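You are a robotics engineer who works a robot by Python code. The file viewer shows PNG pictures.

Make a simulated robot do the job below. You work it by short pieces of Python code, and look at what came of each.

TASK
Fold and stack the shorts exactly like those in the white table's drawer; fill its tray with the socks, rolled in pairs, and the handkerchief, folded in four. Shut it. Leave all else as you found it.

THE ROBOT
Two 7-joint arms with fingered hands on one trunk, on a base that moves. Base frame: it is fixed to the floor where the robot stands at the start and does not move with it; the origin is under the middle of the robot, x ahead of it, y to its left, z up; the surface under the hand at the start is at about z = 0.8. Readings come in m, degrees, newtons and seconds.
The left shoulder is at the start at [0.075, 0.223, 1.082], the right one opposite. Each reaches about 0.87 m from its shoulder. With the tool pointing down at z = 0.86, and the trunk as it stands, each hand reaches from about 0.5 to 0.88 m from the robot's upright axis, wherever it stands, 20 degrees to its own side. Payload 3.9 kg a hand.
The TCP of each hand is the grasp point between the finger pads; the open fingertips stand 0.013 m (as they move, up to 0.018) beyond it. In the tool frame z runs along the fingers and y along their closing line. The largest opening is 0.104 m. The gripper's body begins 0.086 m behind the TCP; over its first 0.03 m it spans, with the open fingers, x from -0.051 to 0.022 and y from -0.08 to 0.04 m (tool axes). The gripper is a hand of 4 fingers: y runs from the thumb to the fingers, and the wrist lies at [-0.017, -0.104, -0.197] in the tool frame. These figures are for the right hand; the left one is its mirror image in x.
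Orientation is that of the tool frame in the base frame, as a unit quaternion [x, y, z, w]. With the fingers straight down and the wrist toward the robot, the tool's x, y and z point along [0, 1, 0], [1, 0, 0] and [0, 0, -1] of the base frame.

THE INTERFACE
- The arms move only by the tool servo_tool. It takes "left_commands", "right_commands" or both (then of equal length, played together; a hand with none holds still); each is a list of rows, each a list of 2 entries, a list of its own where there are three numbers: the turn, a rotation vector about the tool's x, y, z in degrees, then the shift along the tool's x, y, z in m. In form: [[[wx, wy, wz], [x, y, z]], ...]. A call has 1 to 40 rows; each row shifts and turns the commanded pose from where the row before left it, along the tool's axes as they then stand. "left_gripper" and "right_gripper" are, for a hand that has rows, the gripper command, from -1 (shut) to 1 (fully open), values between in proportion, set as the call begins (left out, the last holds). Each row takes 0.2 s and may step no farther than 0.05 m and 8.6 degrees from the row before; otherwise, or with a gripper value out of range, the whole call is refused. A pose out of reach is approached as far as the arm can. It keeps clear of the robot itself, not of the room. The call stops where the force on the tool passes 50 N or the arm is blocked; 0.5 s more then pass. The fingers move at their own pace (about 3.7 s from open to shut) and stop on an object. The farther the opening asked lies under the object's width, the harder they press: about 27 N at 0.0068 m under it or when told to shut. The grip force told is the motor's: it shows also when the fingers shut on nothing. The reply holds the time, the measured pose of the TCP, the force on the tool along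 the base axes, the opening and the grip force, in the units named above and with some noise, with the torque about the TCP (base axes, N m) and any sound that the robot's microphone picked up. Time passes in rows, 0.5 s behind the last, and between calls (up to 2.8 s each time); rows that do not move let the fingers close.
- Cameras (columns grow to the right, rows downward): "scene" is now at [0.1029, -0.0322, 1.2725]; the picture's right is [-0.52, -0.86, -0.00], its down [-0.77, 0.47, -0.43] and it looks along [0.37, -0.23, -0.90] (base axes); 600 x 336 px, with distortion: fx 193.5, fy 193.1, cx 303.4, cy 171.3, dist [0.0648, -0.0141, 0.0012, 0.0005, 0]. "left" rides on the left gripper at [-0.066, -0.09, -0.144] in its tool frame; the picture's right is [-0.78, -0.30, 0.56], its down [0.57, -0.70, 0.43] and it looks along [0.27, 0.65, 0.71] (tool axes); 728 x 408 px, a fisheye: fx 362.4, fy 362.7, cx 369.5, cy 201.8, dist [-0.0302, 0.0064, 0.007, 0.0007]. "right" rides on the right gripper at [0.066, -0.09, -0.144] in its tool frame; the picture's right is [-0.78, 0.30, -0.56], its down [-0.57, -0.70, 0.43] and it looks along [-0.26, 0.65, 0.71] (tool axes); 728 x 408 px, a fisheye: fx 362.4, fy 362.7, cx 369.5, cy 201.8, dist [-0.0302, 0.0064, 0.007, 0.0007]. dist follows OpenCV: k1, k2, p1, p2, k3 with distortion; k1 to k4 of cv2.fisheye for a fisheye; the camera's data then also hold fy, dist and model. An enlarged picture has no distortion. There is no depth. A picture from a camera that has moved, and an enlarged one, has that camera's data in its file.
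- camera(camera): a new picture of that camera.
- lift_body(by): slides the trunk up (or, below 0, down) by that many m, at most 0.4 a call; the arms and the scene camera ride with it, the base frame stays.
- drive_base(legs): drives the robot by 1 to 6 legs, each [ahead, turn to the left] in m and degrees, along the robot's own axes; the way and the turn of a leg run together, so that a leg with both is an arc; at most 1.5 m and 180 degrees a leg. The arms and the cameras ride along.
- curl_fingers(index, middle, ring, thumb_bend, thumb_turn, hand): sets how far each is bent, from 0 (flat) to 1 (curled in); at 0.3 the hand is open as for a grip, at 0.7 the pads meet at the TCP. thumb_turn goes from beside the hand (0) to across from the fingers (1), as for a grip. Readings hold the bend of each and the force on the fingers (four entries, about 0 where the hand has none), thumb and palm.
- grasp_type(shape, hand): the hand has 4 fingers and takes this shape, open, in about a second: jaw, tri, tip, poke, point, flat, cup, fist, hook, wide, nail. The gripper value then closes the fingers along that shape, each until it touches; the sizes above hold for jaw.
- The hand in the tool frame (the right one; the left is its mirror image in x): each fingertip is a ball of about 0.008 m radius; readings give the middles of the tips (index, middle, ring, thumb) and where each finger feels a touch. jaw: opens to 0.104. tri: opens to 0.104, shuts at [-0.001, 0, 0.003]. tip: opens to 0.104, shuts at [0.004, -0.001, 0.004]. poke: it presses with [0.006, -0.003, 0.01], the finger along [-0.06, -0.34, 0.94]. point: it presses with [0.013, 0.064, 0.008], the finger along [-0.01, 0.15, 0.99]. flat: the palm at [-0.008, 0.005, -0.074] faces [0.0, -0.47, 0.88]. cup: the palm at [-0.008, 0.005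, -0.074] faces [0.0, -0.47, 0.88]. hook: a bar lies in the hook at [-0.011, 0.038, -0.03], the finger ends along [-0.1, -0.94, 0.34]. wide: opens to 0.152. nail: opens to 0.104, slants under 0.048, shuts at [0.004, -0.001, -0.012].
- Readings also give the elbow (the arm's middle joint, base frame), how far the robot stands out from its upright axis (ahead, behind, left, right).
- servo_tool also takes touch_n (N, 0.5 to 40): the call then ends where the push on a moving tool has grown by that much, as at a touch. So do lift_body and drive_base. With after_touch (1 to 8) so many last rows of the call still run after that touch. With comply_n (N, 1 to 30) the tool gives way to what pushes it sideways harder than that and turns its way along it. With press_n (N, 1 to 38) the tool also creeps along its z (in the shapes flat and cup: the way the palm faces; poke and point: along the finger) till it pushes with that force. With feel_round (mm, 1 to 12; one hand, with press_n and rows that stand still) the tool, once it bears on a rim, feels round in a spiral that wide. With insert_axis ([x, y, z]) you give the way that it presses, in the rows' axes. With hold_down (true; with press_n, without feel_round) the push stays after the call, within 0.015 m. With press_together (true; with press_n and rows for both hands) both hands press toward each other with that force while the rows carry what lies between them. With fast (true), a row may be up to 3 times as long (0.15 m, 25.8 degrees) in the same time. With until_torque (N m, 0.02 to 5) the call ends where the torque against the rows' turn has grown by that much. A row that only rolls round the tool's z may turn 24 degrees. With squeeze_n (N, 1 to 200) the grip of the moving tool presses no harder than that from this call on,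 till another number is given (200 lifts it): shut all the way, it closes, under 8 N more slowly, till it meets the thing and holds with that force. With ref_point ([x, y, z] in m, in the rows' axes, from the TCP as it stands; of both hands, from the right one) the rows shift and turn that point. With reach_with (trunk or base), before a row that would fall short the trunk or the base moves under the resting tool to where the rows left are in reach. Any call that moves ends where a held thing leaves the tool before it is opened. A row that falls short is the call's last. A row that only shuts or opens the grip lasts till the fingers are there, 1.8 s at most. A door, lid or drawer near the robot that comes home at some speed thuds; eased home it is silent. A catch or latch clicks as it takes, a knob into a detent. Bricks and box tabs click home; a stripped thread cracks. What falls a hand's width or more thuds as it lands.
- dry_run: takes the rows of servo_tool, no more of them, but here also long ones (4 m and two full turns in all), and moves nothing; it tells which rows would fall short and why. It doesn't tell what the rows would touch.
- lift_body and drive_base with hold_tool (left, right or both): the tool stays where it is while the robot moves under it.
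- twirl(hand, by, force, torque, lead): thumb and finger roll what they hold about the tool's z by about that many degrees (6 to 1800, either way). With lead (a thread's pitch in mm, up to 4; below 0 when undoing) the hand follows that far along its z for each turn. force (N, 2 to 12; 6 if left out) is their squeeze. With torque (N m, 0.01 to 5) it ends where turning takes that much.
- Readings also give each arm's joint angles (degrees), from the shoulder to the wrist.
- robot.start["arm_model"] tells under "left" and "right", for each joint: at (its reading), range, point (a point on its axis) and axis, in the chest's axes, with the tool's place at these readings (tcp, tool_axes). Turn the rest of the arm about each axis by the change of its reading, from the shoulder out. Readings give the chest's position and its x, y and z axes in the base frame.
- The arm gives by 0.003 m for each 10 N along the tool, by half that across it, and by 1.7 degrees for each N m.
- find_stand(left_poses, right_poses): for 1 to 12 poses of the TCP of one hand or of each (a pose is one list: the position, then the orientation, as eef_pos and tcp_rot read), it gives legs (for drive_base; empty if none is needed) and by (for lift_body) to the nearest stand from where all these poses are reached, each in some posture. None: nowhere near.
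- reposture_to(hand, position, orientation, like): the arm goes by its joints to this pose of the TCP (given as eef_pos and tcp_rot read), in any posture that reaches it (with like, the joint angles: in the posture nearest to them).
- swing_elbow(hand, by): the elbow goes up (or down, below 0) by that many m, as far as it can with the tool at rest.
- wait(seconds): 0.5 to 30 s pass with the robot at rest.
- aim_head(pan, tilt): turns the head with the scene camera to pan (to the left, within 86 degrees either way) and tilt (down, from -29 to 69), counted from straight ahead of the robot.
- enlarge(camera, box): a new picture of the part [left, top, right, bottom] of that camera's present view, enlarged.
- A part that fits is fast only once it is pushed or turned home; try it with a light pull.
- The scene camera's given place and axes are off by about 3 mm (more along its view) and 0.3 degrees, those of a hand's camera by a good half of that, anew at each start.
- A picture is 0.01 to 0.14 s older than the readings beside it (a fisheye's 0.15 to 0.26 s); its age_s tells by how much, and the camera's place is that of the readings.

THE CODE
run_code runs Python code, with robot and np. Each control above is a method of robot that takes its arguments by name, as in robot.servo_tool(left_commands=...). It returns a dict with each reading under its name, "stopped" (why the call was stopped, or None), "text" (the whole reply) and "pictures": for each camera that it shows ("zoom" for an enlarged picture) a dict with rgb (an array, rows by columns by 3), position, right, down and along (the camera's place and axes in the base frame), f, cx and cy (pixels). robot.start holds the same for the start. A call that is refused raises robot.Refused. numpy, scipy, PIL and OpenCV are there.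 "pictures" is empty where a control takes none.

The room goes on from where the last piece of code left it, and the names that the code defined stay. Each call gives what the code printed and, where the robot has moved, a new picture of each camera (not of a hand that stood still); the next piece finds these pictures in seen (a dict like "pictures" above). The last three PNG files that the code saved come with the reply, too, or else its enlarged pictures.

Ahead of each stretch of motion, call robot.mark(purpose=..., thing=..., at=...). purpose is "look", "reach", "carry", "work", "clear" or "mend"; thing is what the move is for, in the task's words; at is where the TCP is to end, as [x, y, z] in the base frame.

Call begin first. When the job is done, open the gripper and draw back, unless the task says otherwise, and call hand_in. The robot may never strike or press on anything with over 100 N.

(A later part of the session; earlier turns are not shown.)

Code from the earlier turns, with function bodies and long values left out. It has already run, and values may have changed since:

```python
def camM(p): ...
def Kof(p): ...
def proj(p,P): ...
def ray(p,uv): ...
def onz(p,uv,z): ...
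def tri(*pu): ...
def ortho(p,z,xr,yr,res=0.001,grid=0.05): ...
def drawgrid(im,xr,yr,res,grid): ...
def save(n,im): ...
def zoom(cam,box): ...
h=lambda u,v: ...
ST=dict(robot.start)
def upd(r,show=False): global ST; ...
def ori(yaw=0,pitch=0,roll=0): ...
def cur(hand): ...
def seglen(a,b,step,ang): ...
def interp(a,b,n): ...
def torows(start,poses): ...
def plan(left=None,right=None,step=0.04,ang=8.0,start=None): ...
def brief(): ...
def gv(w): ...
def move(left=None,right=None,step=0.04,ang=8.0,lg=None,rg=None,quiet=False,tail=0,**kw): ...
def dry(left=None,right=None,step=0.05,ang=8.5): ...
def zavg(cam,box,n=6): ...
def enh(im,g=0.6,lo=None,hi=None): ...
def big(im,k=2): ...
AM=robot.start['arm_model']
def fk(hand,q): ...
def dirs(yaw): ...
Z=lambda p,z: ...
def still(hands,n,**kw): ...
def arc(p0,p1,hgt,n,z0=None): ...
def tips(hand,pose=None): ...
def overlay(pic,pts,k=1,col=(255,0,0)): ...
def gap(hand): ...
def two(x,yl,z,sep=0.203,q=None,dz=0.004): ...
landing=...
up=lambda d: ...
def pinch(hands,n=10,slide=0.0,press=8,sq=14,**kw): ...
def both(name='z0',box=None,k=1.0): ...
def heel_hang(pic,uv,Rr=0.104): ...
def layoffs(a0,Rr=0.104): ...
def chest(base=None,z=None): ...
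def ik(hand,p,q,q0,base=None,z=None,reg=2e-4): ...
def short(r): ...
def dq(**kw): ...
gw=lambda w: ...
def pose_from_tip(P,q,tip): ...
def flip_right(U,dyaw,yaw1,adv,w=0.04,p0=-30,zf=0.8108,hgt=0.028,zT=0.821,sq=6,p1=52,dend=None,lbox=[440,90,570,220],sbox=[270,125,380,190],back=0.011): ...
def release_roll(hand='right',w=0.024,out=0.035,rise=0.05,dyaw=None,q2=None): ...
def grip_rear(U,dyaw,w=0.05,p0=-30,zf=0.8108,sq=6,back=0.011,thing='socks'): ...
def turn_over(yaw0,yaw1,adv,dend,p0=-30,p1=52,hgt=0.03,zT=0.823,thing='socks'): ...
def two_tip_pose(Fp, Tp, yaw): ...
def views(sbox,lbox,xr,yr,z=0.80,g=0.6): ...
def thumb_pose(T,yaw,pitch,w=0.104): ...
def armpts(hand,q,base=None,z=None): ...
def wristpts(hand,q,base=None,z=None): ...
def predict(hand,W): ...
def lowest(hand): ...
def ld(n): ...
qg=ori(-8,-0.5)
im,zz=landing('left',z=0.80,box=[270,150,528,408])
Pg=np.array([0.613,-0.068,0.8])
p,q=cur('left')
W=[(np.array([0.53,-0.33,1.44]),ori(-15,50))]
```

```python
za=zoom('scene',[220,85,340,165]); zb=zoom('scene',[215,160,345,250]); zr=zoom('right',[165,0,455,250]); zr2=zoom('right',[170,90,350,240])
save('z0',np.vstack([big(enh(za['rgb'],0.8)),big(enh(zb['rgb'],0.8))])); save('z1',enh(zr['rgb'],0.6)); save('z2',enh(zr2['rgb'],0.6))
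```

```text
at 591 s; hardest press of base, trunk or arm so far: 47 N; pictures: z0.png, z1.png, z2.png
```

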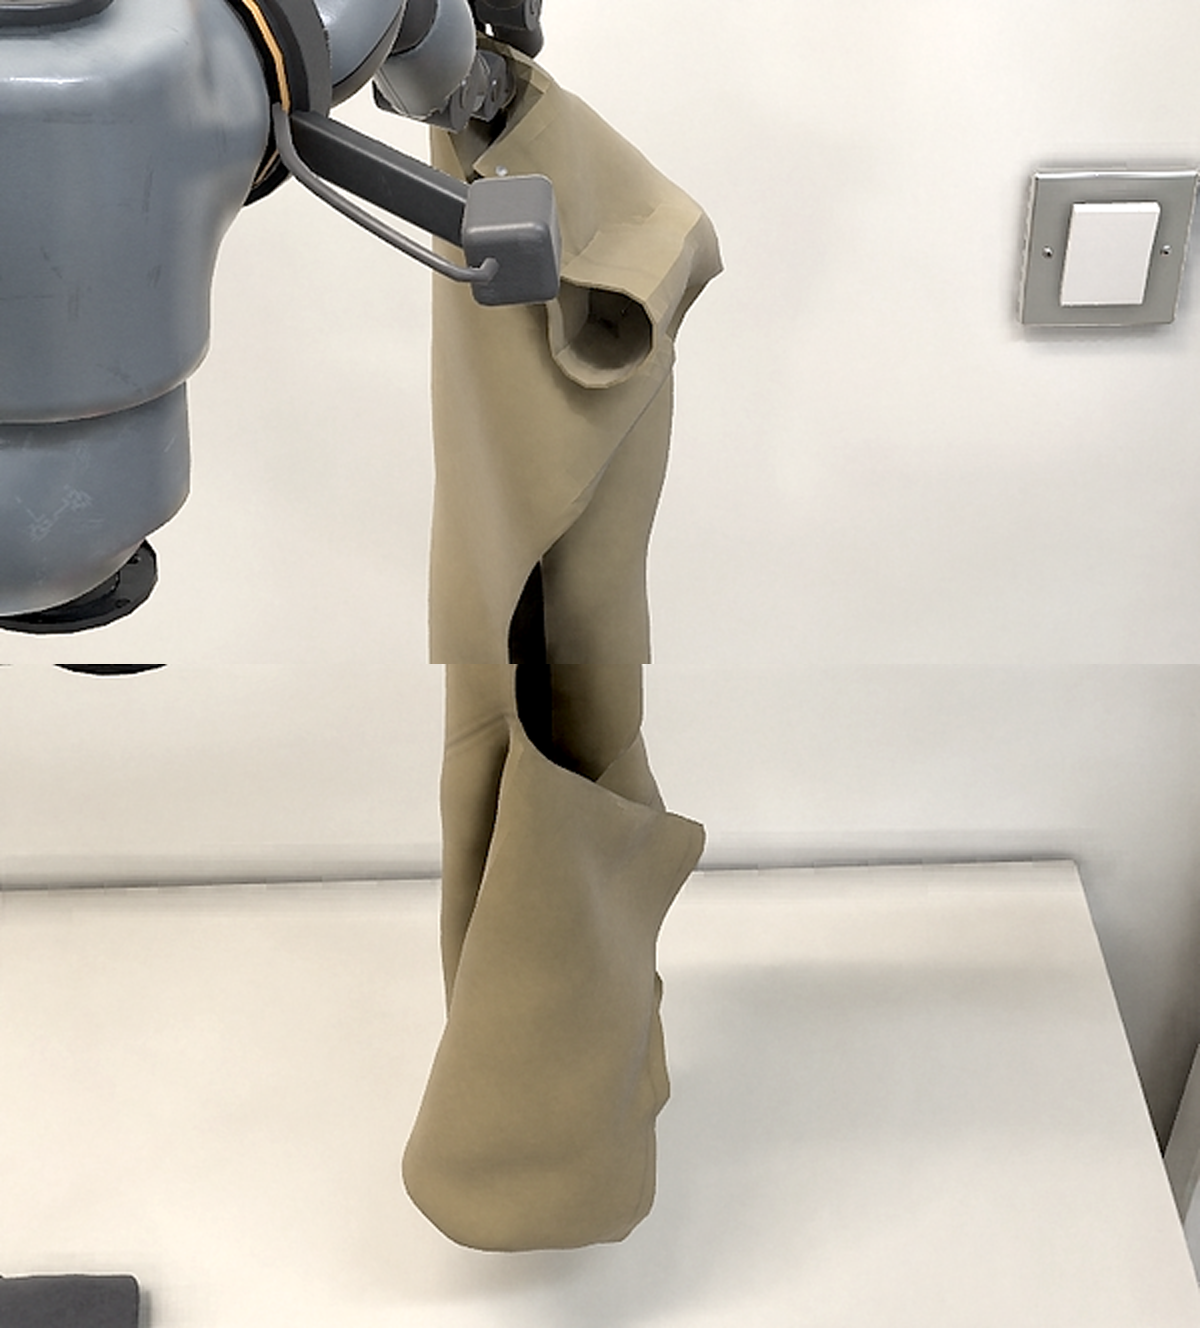

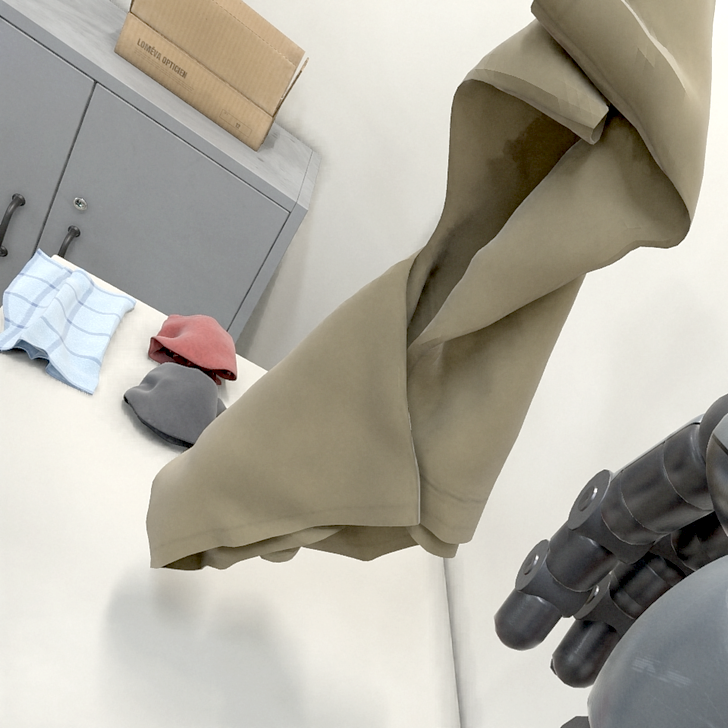

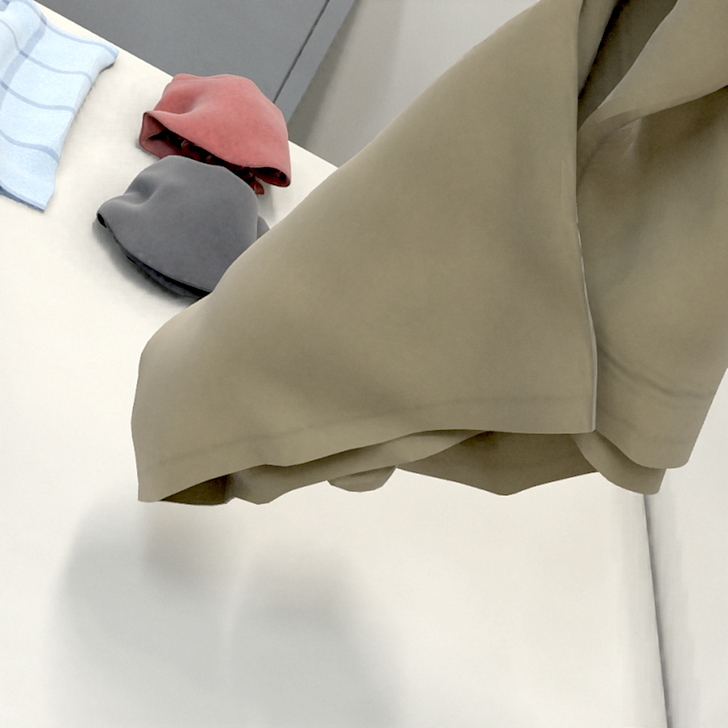

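```python
zb2=zoom('scene',[270,170,320,240]); zr3=zoom('right',[270,140,370,215])
save('z0',big(enh(zb2['rgb'],0.8))); save('z1',enh(zr3['rgb'],0.6))
print('hem inner corner',tri((zb,h(705,160)),(zr2,(592,432))))
print('lowest leg',tri((zb,h(560,585)),(zr2,(145,500))))
for a in [(660,311),(668,436),(640,62)]:
    for b in [(660,492),(688,465),(503,495),(370,490)]:
        print(a,b,tri((zb,h(*a)),(zr2,b)))
```

```text
hem inner corner (array([ 0.5859, -0.3975,  1.061 ]), [0.0029, 0.0029])
lowest leg (array([ 0.4609, -0.3035,  0.8497]), [0.0047, 0.0047])
(660, 311) (660, 492) (array([ 0.6106, -0.3675,  0.9915]), [0.0502, 0.0502])
(660, 311) (688, 465) (array([ 0.604 , -0.37  ,  1.0107]), [0.0579, 0.0579])
(660, 311) (503, 495) (array([ 0.5759, -0.3652,  0.9738]), [0.0125, 0.0125])
(660, 311) (370, 490) (array([ 0.5371, -0.3722,  0.9759]), [0.0161, 0.0161])
(668, 436) (660, 492) (array([ 0.5705, -0.376 ,  0.9846]), [0.0854, 0.0854])
(668, 436) (688, 465) (array([ 0.5627, -0.3799,  1.0061]), [0.0922, 0.0922])
(668, 436) (503, 495) (array([ 0.5482, -0.3644,  0.9516]), [0.0477, 0.0477])
(668, 436) (370, 490) (array([ 0.517 , -0.3648,  0.9427]), [0.0176, 0.0176])
(640, 62) (660, 492) (array([ 0.6622, -0.3662,  1.0441]), [0.0239, 0.0239])
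(640, 62) (688, 465) (array([ 0.6609, -0.3646,  1.0564]), [0.015, 0.015])
(640, 62) (503, 495) (array([ 0.6036, -0.3809,  1.0512]), [0.0575, 0.0575])
(640, 62) (370, 490) (array([ 0.5536, -0.3973,  1.0668]), [0.0808, 0.0808])
at 594 s; hardest press of base, trunk or arm so far: 47 N; pictures: z0.png, z1.png
```

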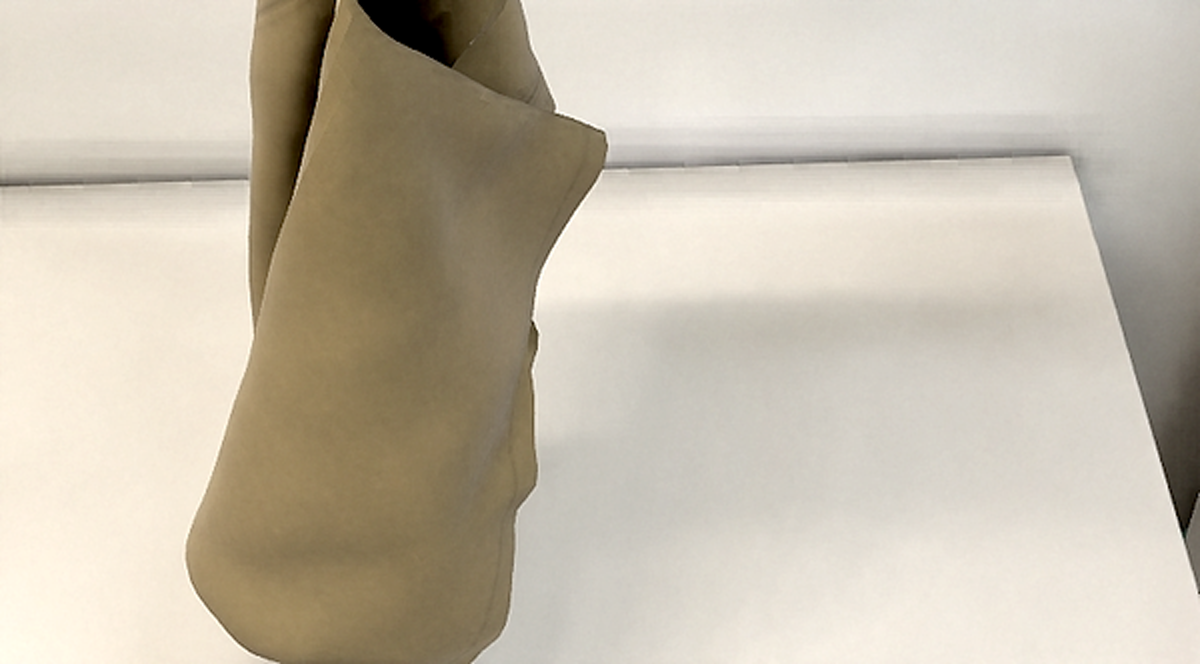

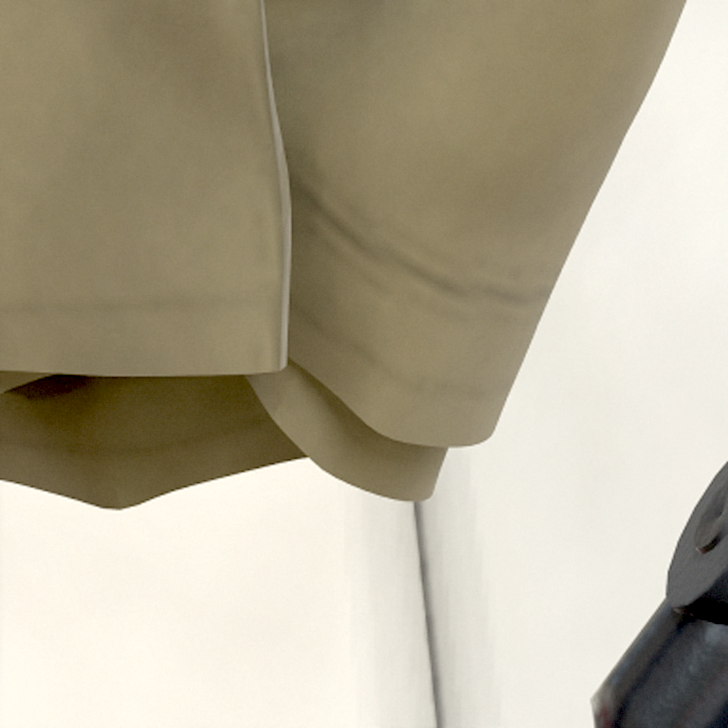

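```python
W=[(np.array([0.51,-0.30,1.50]),ori(-50,52)),(np.array([0.49,-0.27,1.55]),ori(-88,55))]
t=dq(left=W); print(t,predict('left',W))
if 'every row is in reach' in t:
    robot.mark(purpose='carry',thing='shorts',at=[0.49,-0.27,1.55])
    move(left=W,step=0.015,ang=5,tail=4)
    r=upd(robot.wait(seconds=1.0))
    zb=zoom('scene',[200,120,360,260]); save('z0',big(enh(zb['rgb'],0.8)))
    zr=zoom('right',[130,0,400,200]); save('z1',enh(zr['rgb'],0.6))
```

```text
every row is in reach (array([1.475, 1.477, 1.539, 1.538]), array([ 90.,  76., -80.,  72.,  13.,  68.,  95.]))
  >> ['left_mean force: [0.57, -0.76, -1.4]', 'right_mean force: [-0.24, -0.15, -0.38]', "left joints allow a turn about the tool's z of: [40.0, -60.0]", 'hardest press of base, trunk or arm so far: 47 N', 'stops so far: 1']
left [ 0.4895 -0.2705  1.5502] F [0.6, -1.0, -1.4] w 0.0 gf 20.0 elb [0.1802, 0.0368, 1.4651] q [86.9, 74.5, -73.9, 70.4, 9.3, 67.9, 98.0]
right [ 0.4809 -0.7214  1.2279] F [-0.4, 0.1, -0.4] w 0.0313 gf 0.0 elb [0.09, -0.849, 1.361] q [53.4, 68.9, -36.1, 72.1, 130.5, -75.9, -65.5]
t 601.3 base [-0.1256, -0.3737, -4.9] chest z 1.3805
at 603 s; hardest press of base, trunk or arm so far: 47 N; pictures: scene, left, z0.png, z1.png
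```

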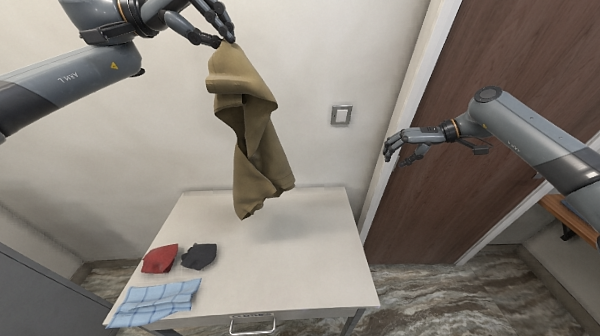

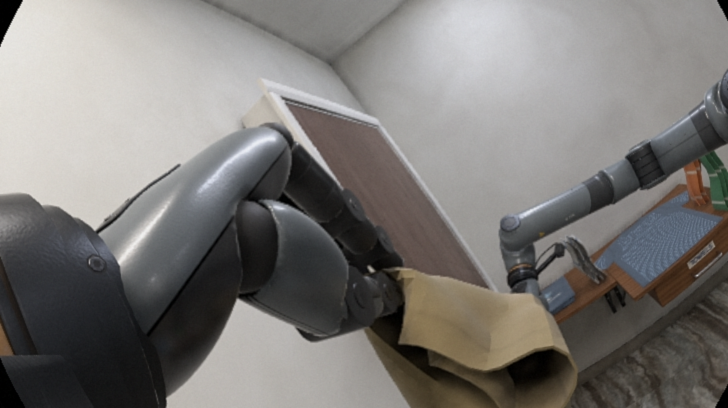

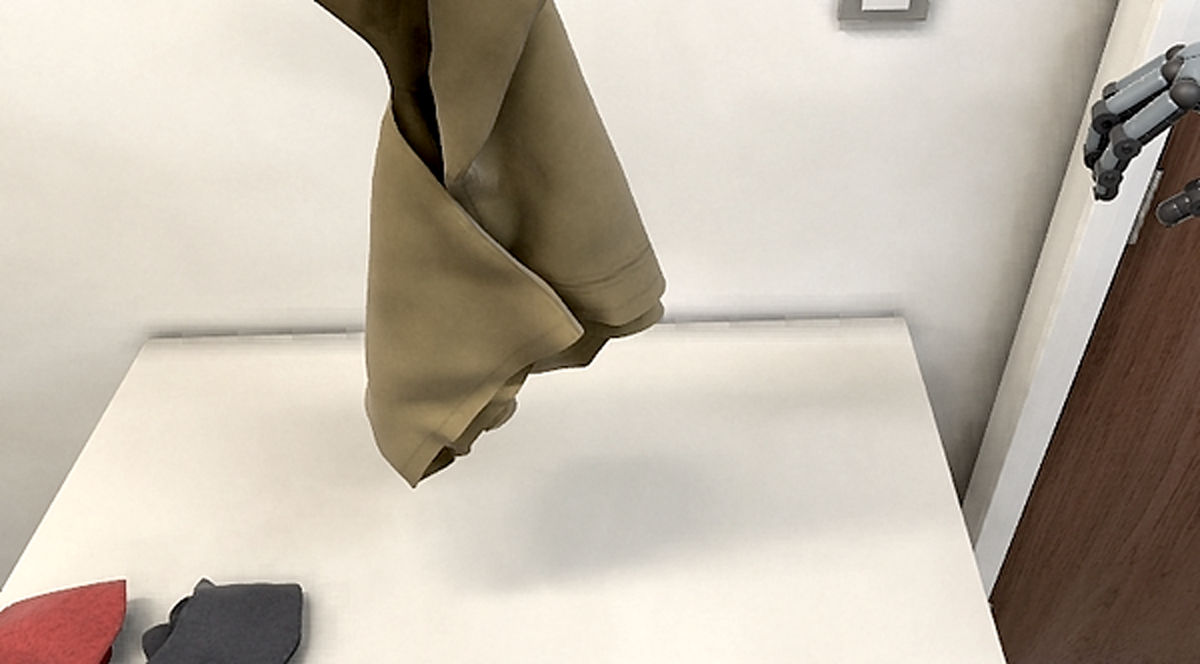

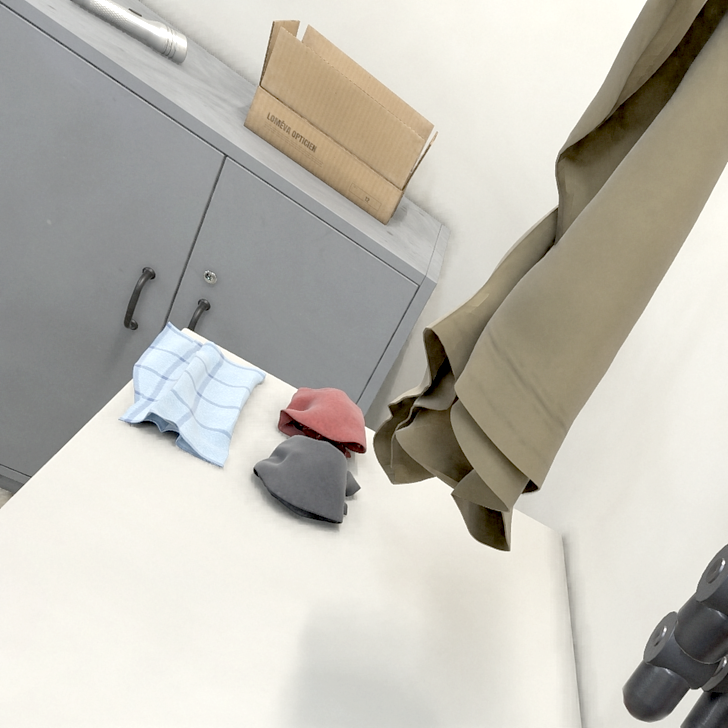

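```python
zb2=zoom('scene',[255,165,305,215]); zr3=zoom('right',[270,40,350,150])
save('z0',big(enh(zb2['rgb'],0.8))); save('z1',enh(zr3['rgb'],0.6))
```

```text
at 603 s; hardest press of base, trunk or arm so far: 47 N; pictures: z0.png, z1.png
```

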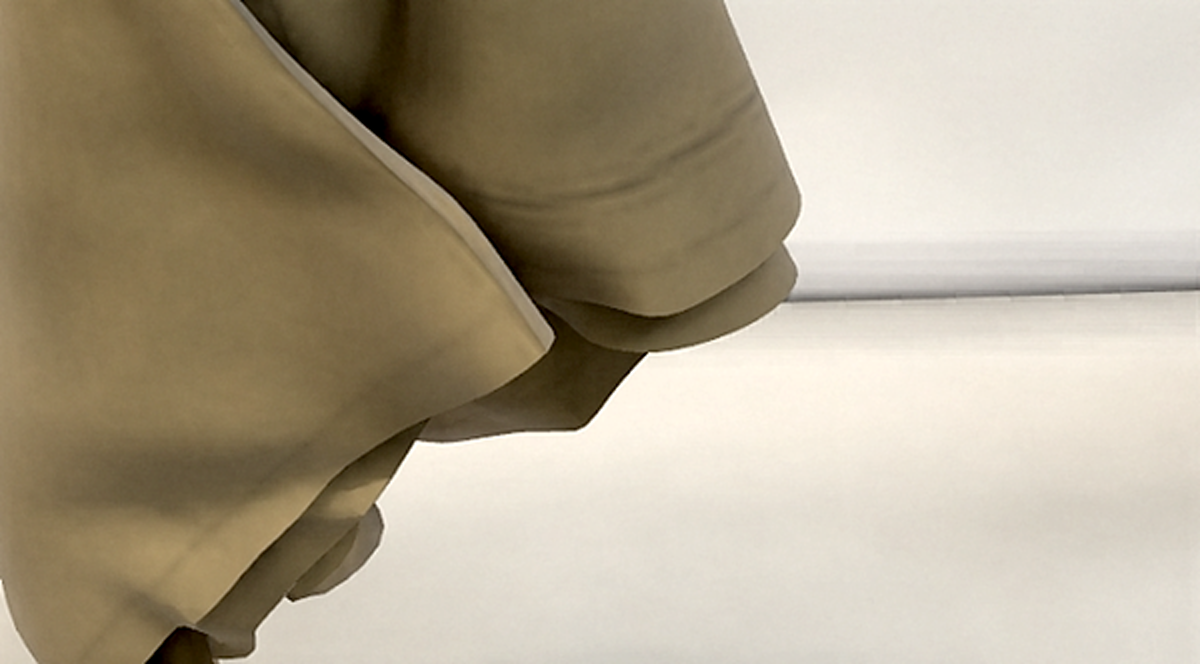

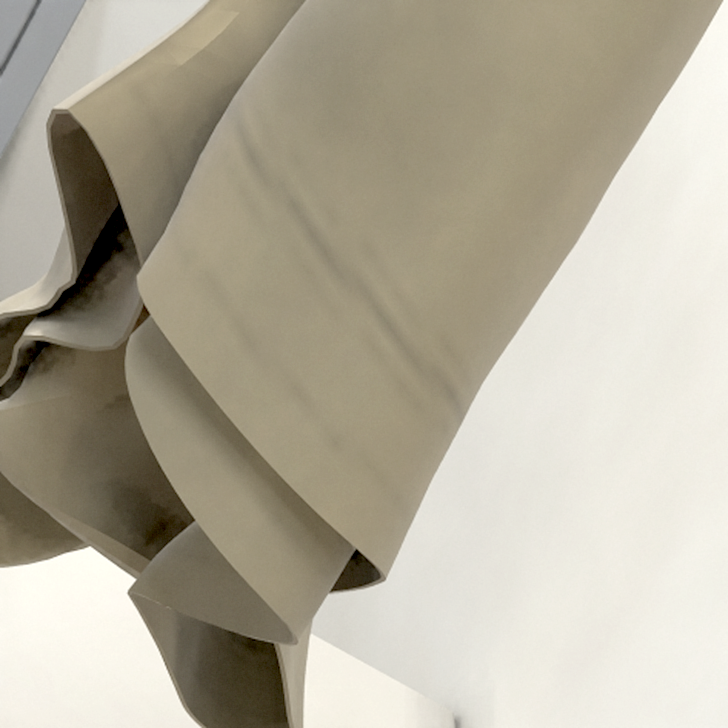

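```python
for nm,a,b in [('band near',(650,315),(145,280)),('band far',(800,205),(385,578)),('band far2',(785,240),(385,578)),('inner far',(797,275),(297,640)),('inner near',(640,352),(130,360)),('leg corner',(552,340),(60,112)),('low kink',(583,428),(130,592))]:
    print(nm,tri((zb2,h(*a)),(zr3,b)))
print('HB',tri((zb,h(414,487)),(zr,(392,482))))
```

```text
band near (array([ 0.4614, -0.3585,  1.152 ]), [0.0004, 0.0004])
band far (array([ 0.5287, -0.3976,  1.1309]), [0.0055, 0.0055])
band far2 (array([ 0.5275, -0.3927,  1.1254]), [0.01, 0.01])
inner far (array([ 0.5225, -0.396 ,  1.107 ]), [0.0031, 0.0031])
inner near (array([ 0.4684, -0.3547,  1.132 ]), [0.0003, 0.0003])
leg corner (array([ 0.4344, -0.3371,  1.169 ]), [0.0022, 0.0022])
low kink (array([ 0.5027, -0.3347,  1.0674]), [0.0001, 0.0001])
HB (array([ 0.4889, -0.1788,  0.9611]), [0.0057, 0.0057])
at 603 s; hardest press of base, trunk or arm so far: 47 N; pictures: none, as the robot has not moved
```

```python
qH=ori(-28,0,85); tz=qH.apply([0,0,1]); Pw=np.array([0.507,-0.351,1.178])
W=[(Pw-0.11*tz,qH)]
t=dq(right=W+[(Pw,qH)]); print(t,predict('right',W+[(Pw,qH)]))
if 'every row is in reach' in t:
    robot.mark(purpose='reach',thing='shorts, waistband',at=[float(x) for x in Pw])
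    move(right=W,step=0.03,ang=8,rg=1,squeeze_n=200,tail=2)
    zz=zoom('right',[150,100,480,408]); T=tips('right')+0.11*tz
    save('z0',enh(overlay(zz,np.vstack([T,Pw])),0.6)); save('z1',big(enh(zoom('scene',[220,140,360,230])['rgb'],0.8)))
```

```text
every row is in reach (array([1.227, 1.238, 1.178, 1.175]), array([ 42.,  40., -53., 104., 162.,  33., -18.]))
  >> ['left_mean force: [0.43, -0.63, -1.42]', 'right_mean force: [-0.03, -0.33, -0.05]', "right joints allow a turn about the tool's z of: [10.0, -290.0]", 'hardest press of base, trunk or arm so far: 47 N', 'stops so far: 1']
left [ 0.4893 -0.2706  1.5504] F [0.3, -0.7, -1.5] w 0.0 gf 20.1 elb [0.1802, 0.0368, 1.4651] q [86.9, 74.5, -73.9, 70.4, 9.3, 67.9, 98.0]
right [ 0.4555 -0.4476  1.1874] F [-0.2, -0.3, 0.1] w 0.1009 gf 0.1 elb [0.0671, -0.8411, 1.2831] q [37.8, 62.2, -54.7, 121.1, 157.4, 32.1, -3.1]
t 607.3 base [-0.1256, -0.3737, -4.9] chest z 1.3806
at 608 s; hardest press of base, trunk or arm so far: 47 N; pictures: scene, right, z0.png, z1.png
```

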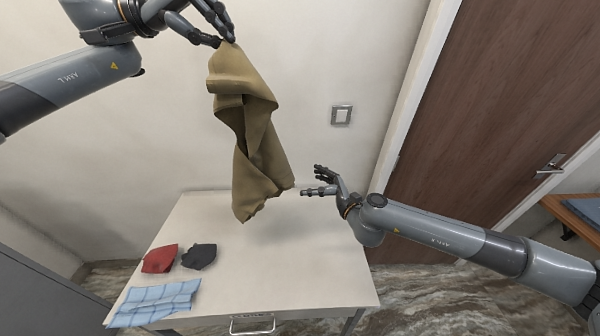

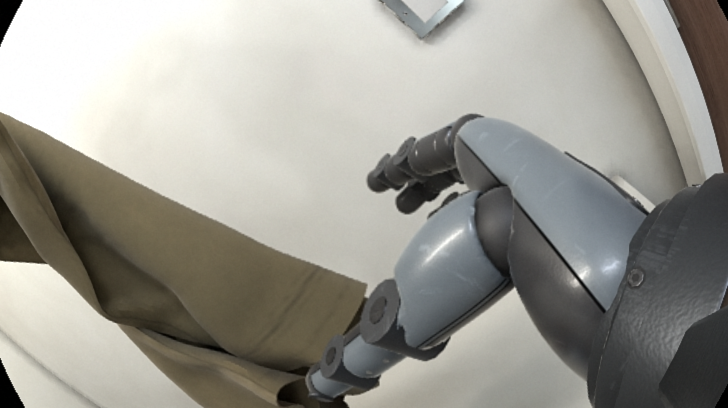

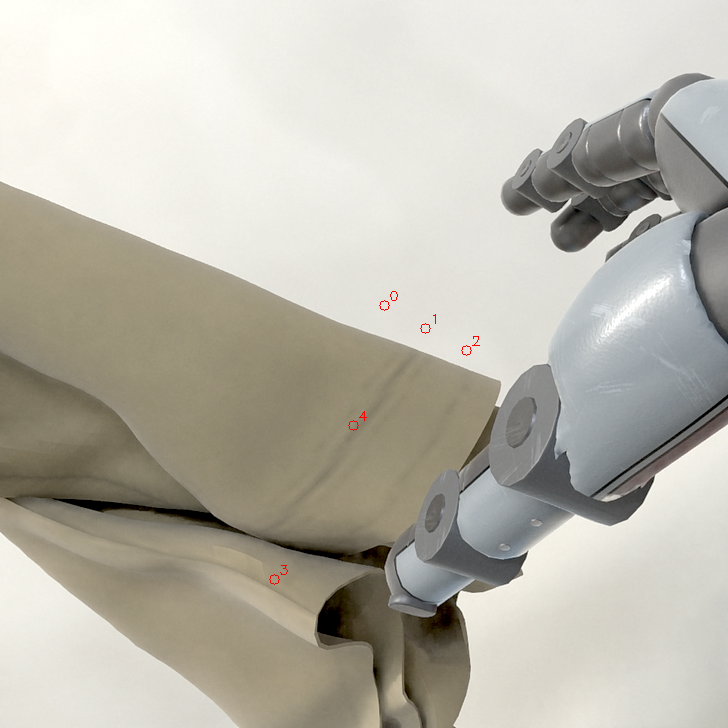

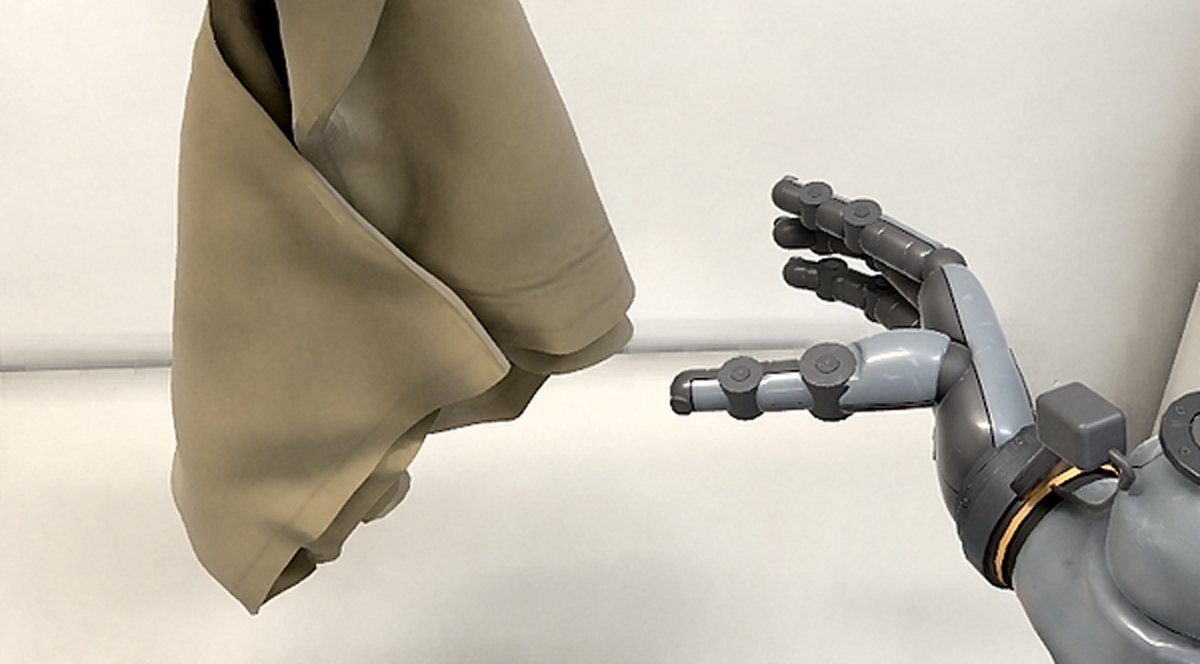

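```python
ty=qH.apply([0,1,0]); Pw2=Pw+0.014*ty
move(right=[(Pw2-0.06*tz,qH),(Pw2-0.002*tz,qH)],step=[0.02,0.015],quiet=True)
still(['right'],19,right_gripper=-1,squeeze_n=20); print(gap('right'),ST['right_grip_force'],ST['right_fingertips'])
zz=zoom('right',[150,100,480,408]); save('z0',enh(zz['rgb'],0.6)); save('z1',big(enh(zoom('scene',[220,140,360,230])['rgb'],0.8)))
```

```text
>> ["right joints allow a turn about the tool's z of: [0.0, -360.0]", 'hardest press of base, trunk or arm so far: 47 N', 'stops so far: 1']
  >> ['left_mean force: [0.51, -0.6, -1.74]', 'right_mean force: [-0.5, -0.21, 0.24]', 'hardest press of base, trunk or arm so far: 47 N', 'stops so far: 1']
[0.0176 0.0214] 20.4 [[0.0075, 0.004, 0.0032], [-0.0111, 0.0063, 0.0052], [-0.0285, 0.0004, 0.0017], [0.0, -0.0119, 0.0038]]
at 619 s; hardest press of base, trunk or arm so far: 47 N; pictures: scene, right, z0.png, z1.png
```

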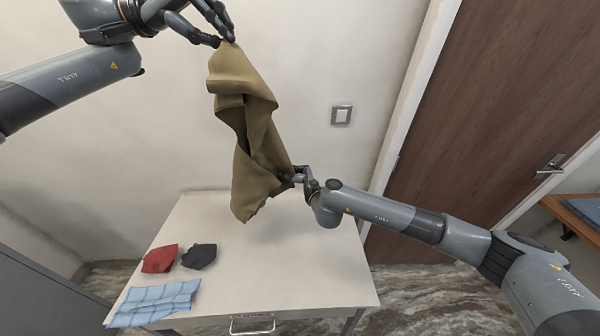

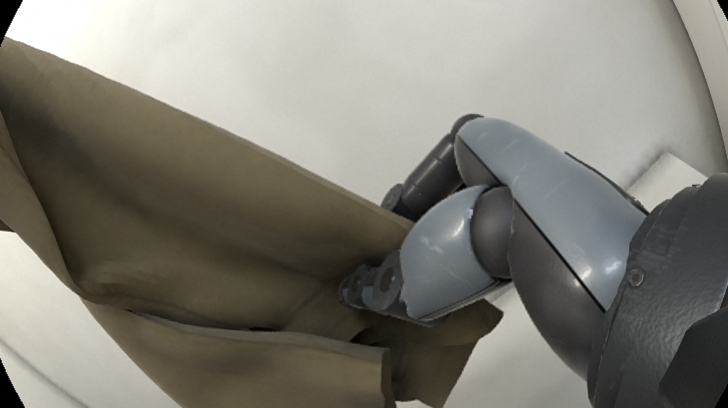

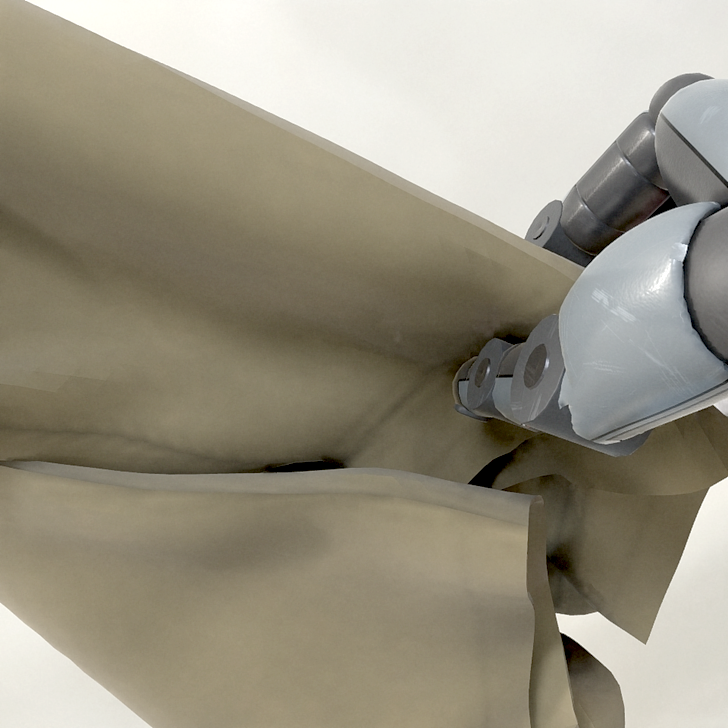

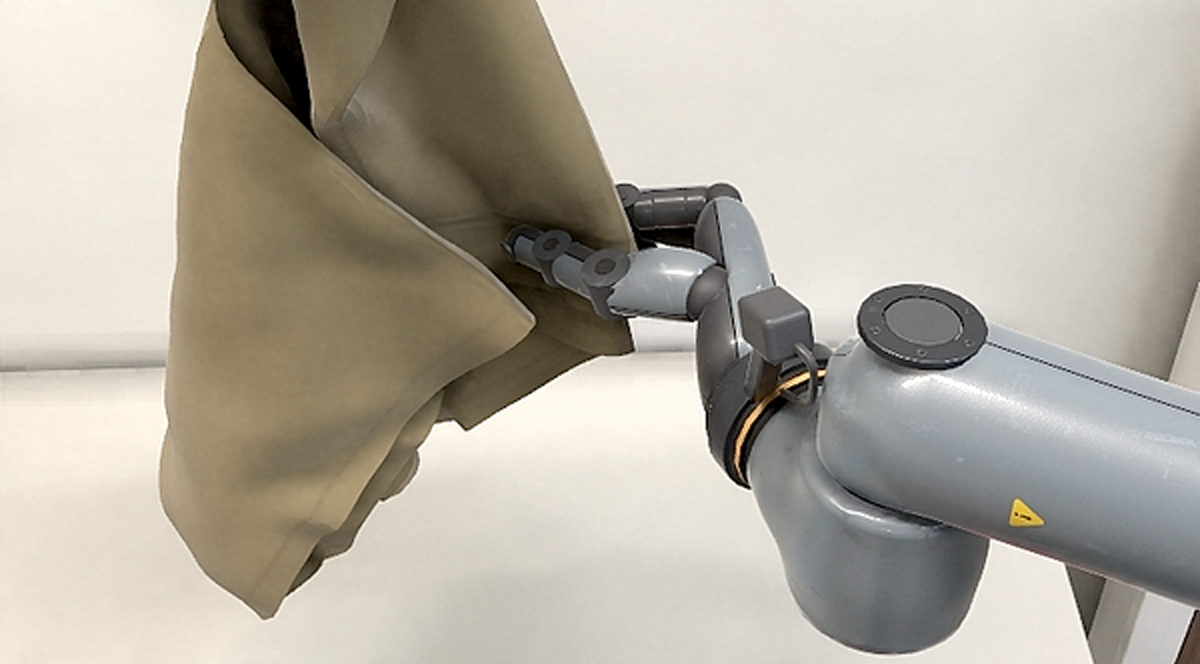

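```python
import linecache, inspect
ps=robot.camera(camera='scene')['pictures']['scene']
pl=robot.camera(camera='left')['pictures']['left']
pr=robot.camera(camera='right')['pictures']['right']
save('z0',big(enh(ps['rgb'],0.7))); save('z1',enh(pl['rgb'],0.7)); save('z2',enh(pr['rgb'],0.7))
brief(); print(gap('left'),gap('right'))
```

```text
left [ 0.4896 -0.27    1.5509] F [0.6, -0.6, -1.9] w 0.0 gf 20.1 elb [0.1802, 0.0368, 1.4651] q [87.0, 74.5, -73.9, 70.4, 9.3, 67.9, 98.1]
right [ 0.5182 -0.3597  1.1783] F [-0.5, -0.2, 0.3] w 0.0 gf 20.4 elb [0.1399, -0.766, 1.2559] q [48.6, 42.9, -60.1, 103.2, 159.5, 34.2, -8.4]
t 618.8 base [-0.1256, -0.3737, -4.9] chest z 1.3806
[0.0182 0.0199] [0.0176 0.0214]
at 619 s; hardest press of base, trunk or arm so far: 47 N; pictures: z0.png, z1.png, z2.png
```

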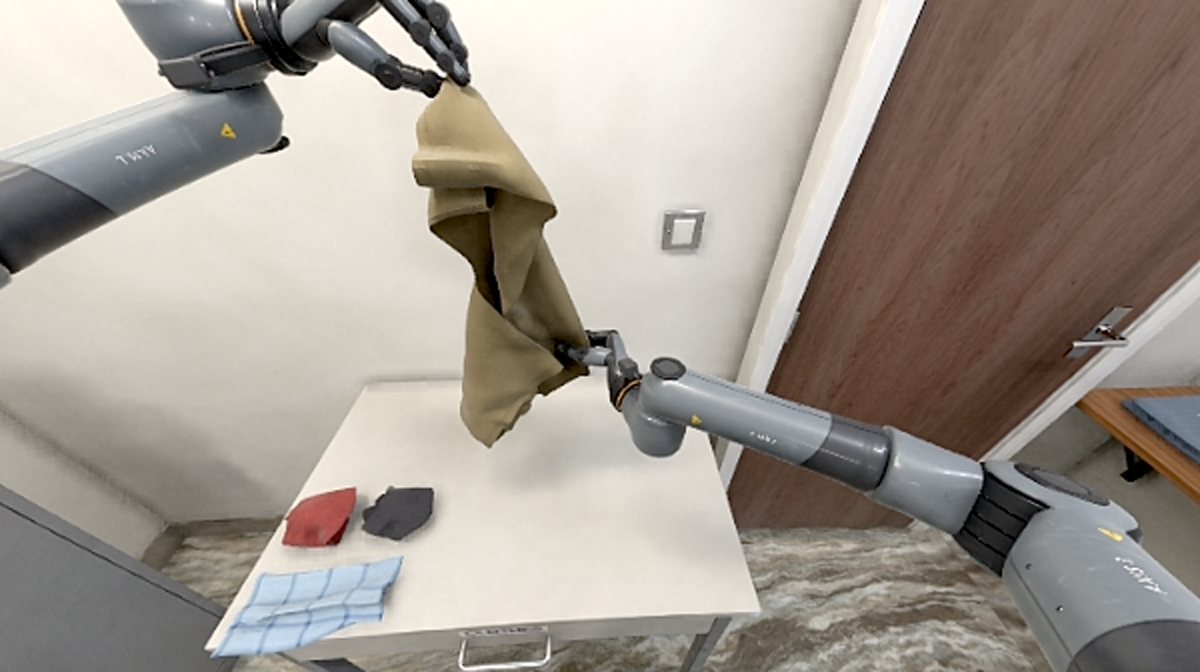

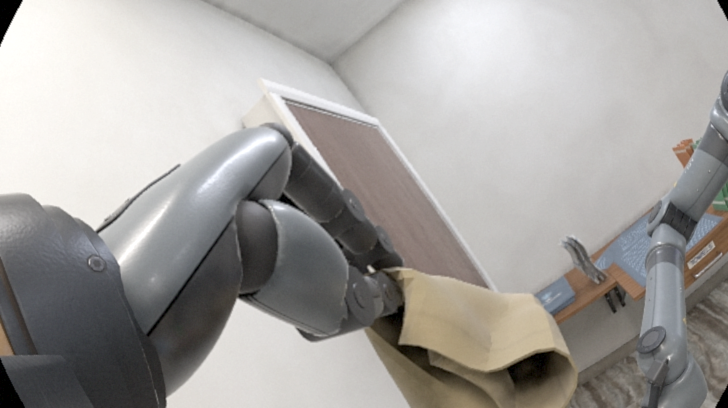

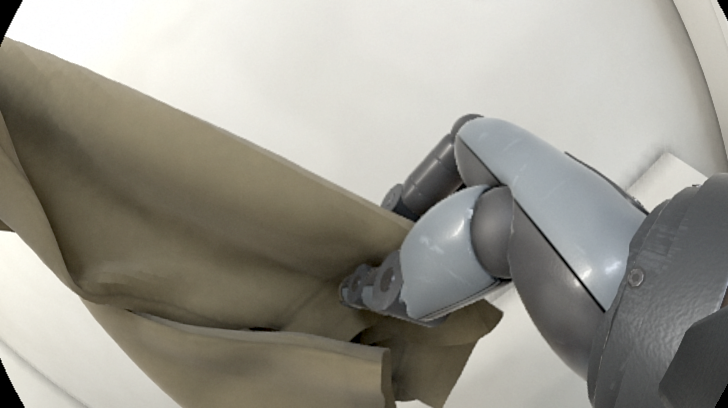

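```python
za=zoom('scene',[190,30,340,235]); zb=zoom('right',[250,160,560,408])
save('z0',enh(za['rgb'],0.7)); save('z1',enh(zb['rgb'],0.6))
zc=zoom('scene',[235,140,325,215]); save('z2',enh(zc['rgb'],0.6))
```

```text
at 619 s; hardest press of base, trunk or arm so far: 47 N; pictures: z0.png, z1.png, z2.png
```

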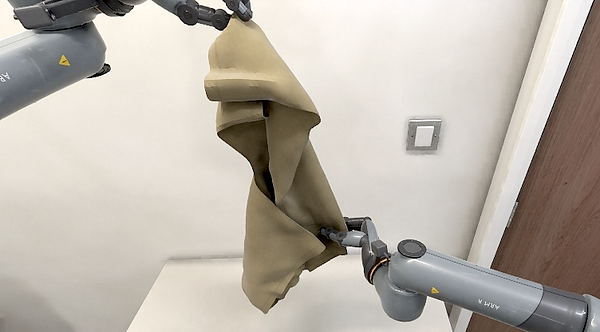

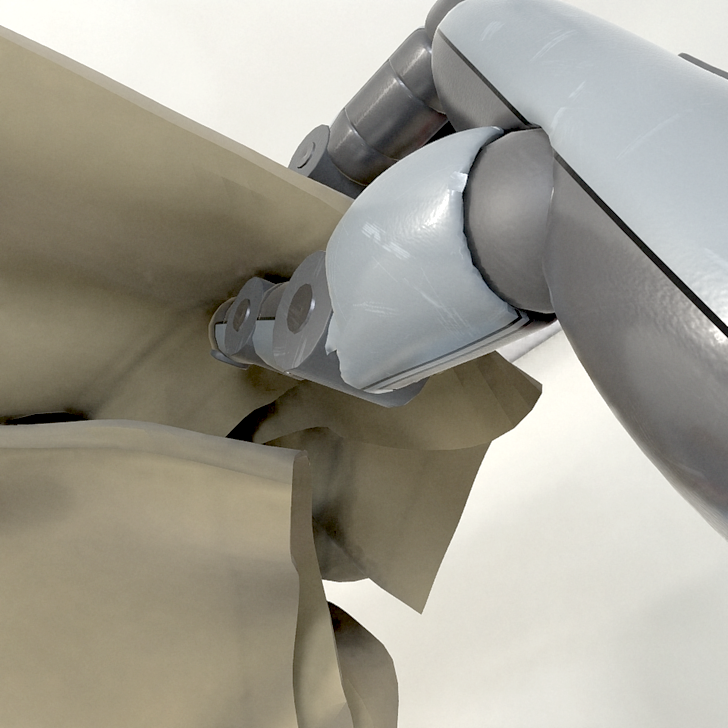

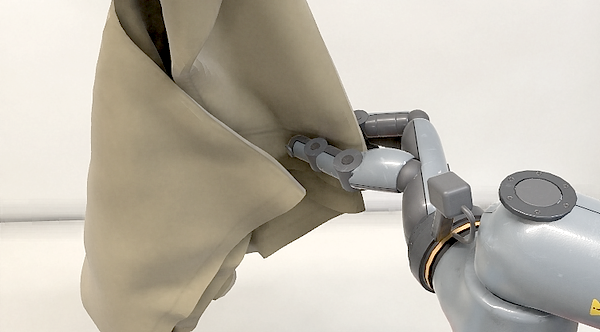

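```python
pL,qL=cur('left'); pR,qR=cur('right')
for qq in [ori(0,20,20),ori(-10,30,30),ori(0,40,10),ori(0,0,30)]:
    WL=[((0.49,-0.14,1.40),qL)]; WR=[((0.50,-0.52,1.42),qq)]
    print(dq(left=WL,right=WR), predict('right',WR), predict('left',WL))
print(AM['right']['range'],AM['left']['range'])
```

```text
right hand would fall short: row 1, 2, 3, 4, 5, 6 (row 1: joint 5 at its end (1 is at the shoulder); short by 0.018 m and 4.0 degrees; another posture of the arm reaches the last pose; with reach_with the robot looks for a place f (array([1.462, 1.509, 1.554, 1.526]), array([ 84.,  75., -62., 119.,  60., -58.,  81.])) (array([1.418, 1.368, 1.428, 1.43 ]), array([ 69.,  80., -77.,  66.,  14.,  84.,  81.]))
right hand would fall short: row 1, 2, 3, 4, 5 (row 1: joint 5 at its end (1 is at the shoulder); short by 0.026 m and 5.0 degrees; another posture of the arm reaches the last pose; with reach_with the robot looks for a place from (array([1.637, 1.504, 1.481, 1.468]), array([ 150.,   64., -145.,  112.,  162.,   14.,   17.])) (array([1.418, 1.368, 1.428, 1.43 ]), array([ 69.,  80., -77.,  66.,  14.,  84.,  81.]))
right hand would fall short: row 1, 2, 3, 4, 5, 6, 7 (row 1: joint 5 at its end (1 is at the shoulder); short by 0.009 m and 2.0 degrees; another posture of the arm reaches the last pose; with reach_with the robot looks for a plac (array([1.633, 1.481, 1.456, 1.451]), array([ 149.,   66., -145.,  119.,  162.,   28.,  -10.])) (array([1.418, 1.368, 1.428, 1.43 ]), array([ 69.,  80., -77.,  66.,  14.,  84.,  81.]))
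every row is in reach (array([1.518, 1.569, 1.582, 1.544]), array([104.,  75., -79., 103., 103., -52.,  60.])) (array([1.418, 1.368, 1.428, 1.43 ]), array([ 69.,  80., -77.,  66.,  14.,  84.,  81.]))
[[-66.0, 170.0], [-23.0, 147.0], [-147.0, 147.0], [2.0, 144.0], [-164.0, 164.0], [-115.0, 115.0], [-172.0, 172.0]] [[-66.0, 170.0], [-23.0, 147.0], [-147.0, 147.0], [2.0, 144.0], [-164.0, 164.0], [-115.0, 115.0], [-172.0, 172.0]]
at 619 s; hardest press of base, trunk or arm so far: 47 N; pictures: scene
```

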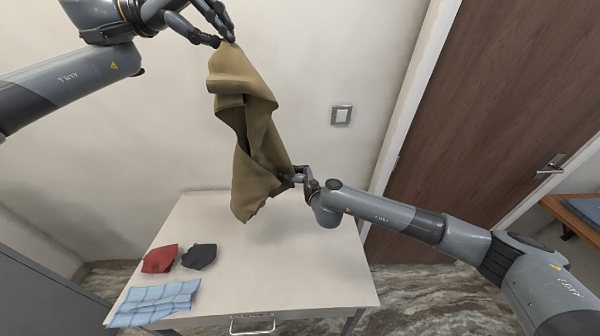

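```python
robot.mark(purpose='work',thing='shorts',at=[0.50,-0.52,1.42])
WL=[((0.49,-0.15,1.40),qL)]; WR=[((0.50,-0.52,1.42),ori(0,0,30))]
r=move(left=WL,right=WR,step=0.025,ang=5,tail=3)
print(gap('left'),gap('right'))
ps=robot.camera(camera='scene')['pictures']['scene']; save('z0',big(enh(ps['rgb'],0.7)))
```

```text
>> ['left_mean force: [0.31, -1.63, 0.27]', 'right_mean force: [-0.53, 0.92, -1.96]', "left joints allow a turn about the tool's z of: [40.0, -80.0]", "right joints allow a turn about the tool's z of: [110.0, -110.0]", 'hardest press of base, trunk or arm so far: 47 N', 'stops so far: 1']
left [ 0.4908 -0.152   1.3997] F [0.6, -1.6, 0.2] w 0.0 gf 20.3 elb [0.1511, 0.0718, 1.413] q [67.4, 79.7, -73.9, 66.7, 12.3, 82.7, 81.3]
right [ 0.5004 -0.521   1.4187] F [-0.2, 0.7, -1.9] w 0.0 gf 20.9 elb [0.0679, -0.761, 1.6131] q [139.6, 68.0, -124.4, 100.4, 130.9, -34.2, 46.8]
t 622.5 base [-0.1256, -0.3737, -4.9] chest z 1.3806
[0.0173 0.0182] [0.0178 0.0201]
at 623 s; hardest press of base, trunk or arm so far: 47 N; pictures: scene, right, left, z0.png
```

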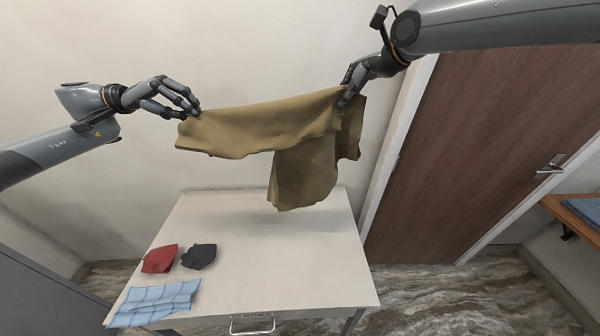

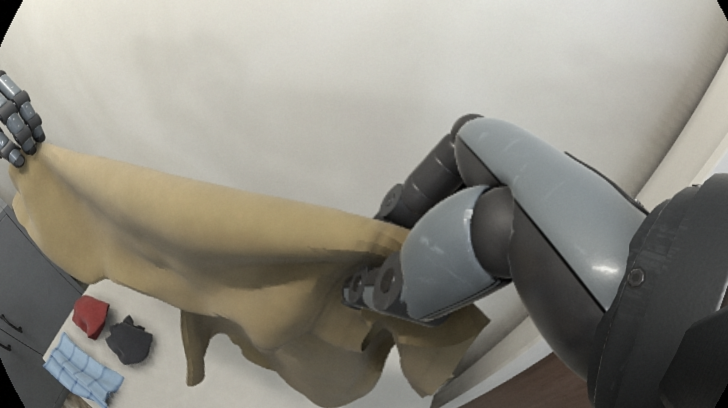

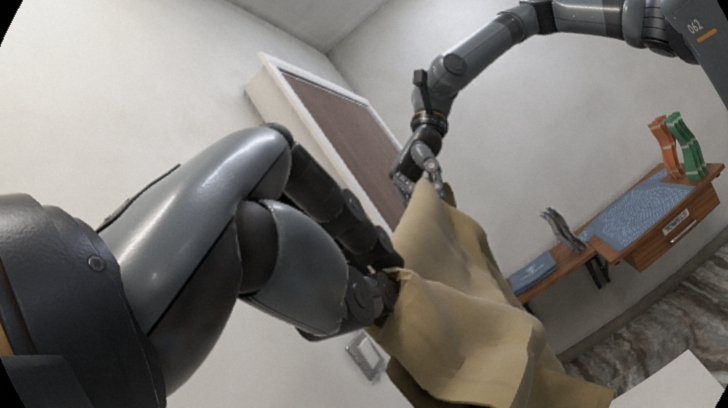

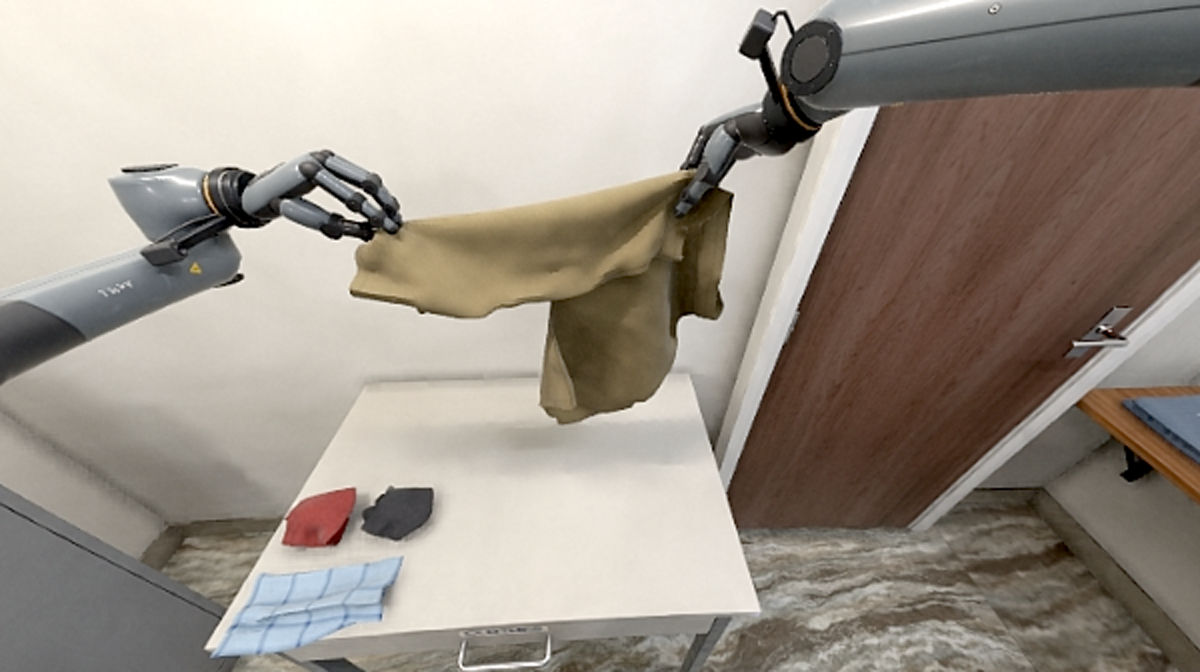

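```python
za=zoom('scene',[165,70,385,225]); zb=zoom('right',[280,230,520,408]); zc=zoom('scene',[300,70,400,175])
save('z0',big(enh(za['rgb'],0.7))); save('z1',enh(zb['rgb'],0.6)); save('z2',big(enh(zc['rgb'],0.6)))
```

```text
at 626 s; hardest press of base, trunk or arm so far: 47 N; pictures: z0.png, z1.png, z2.png
```

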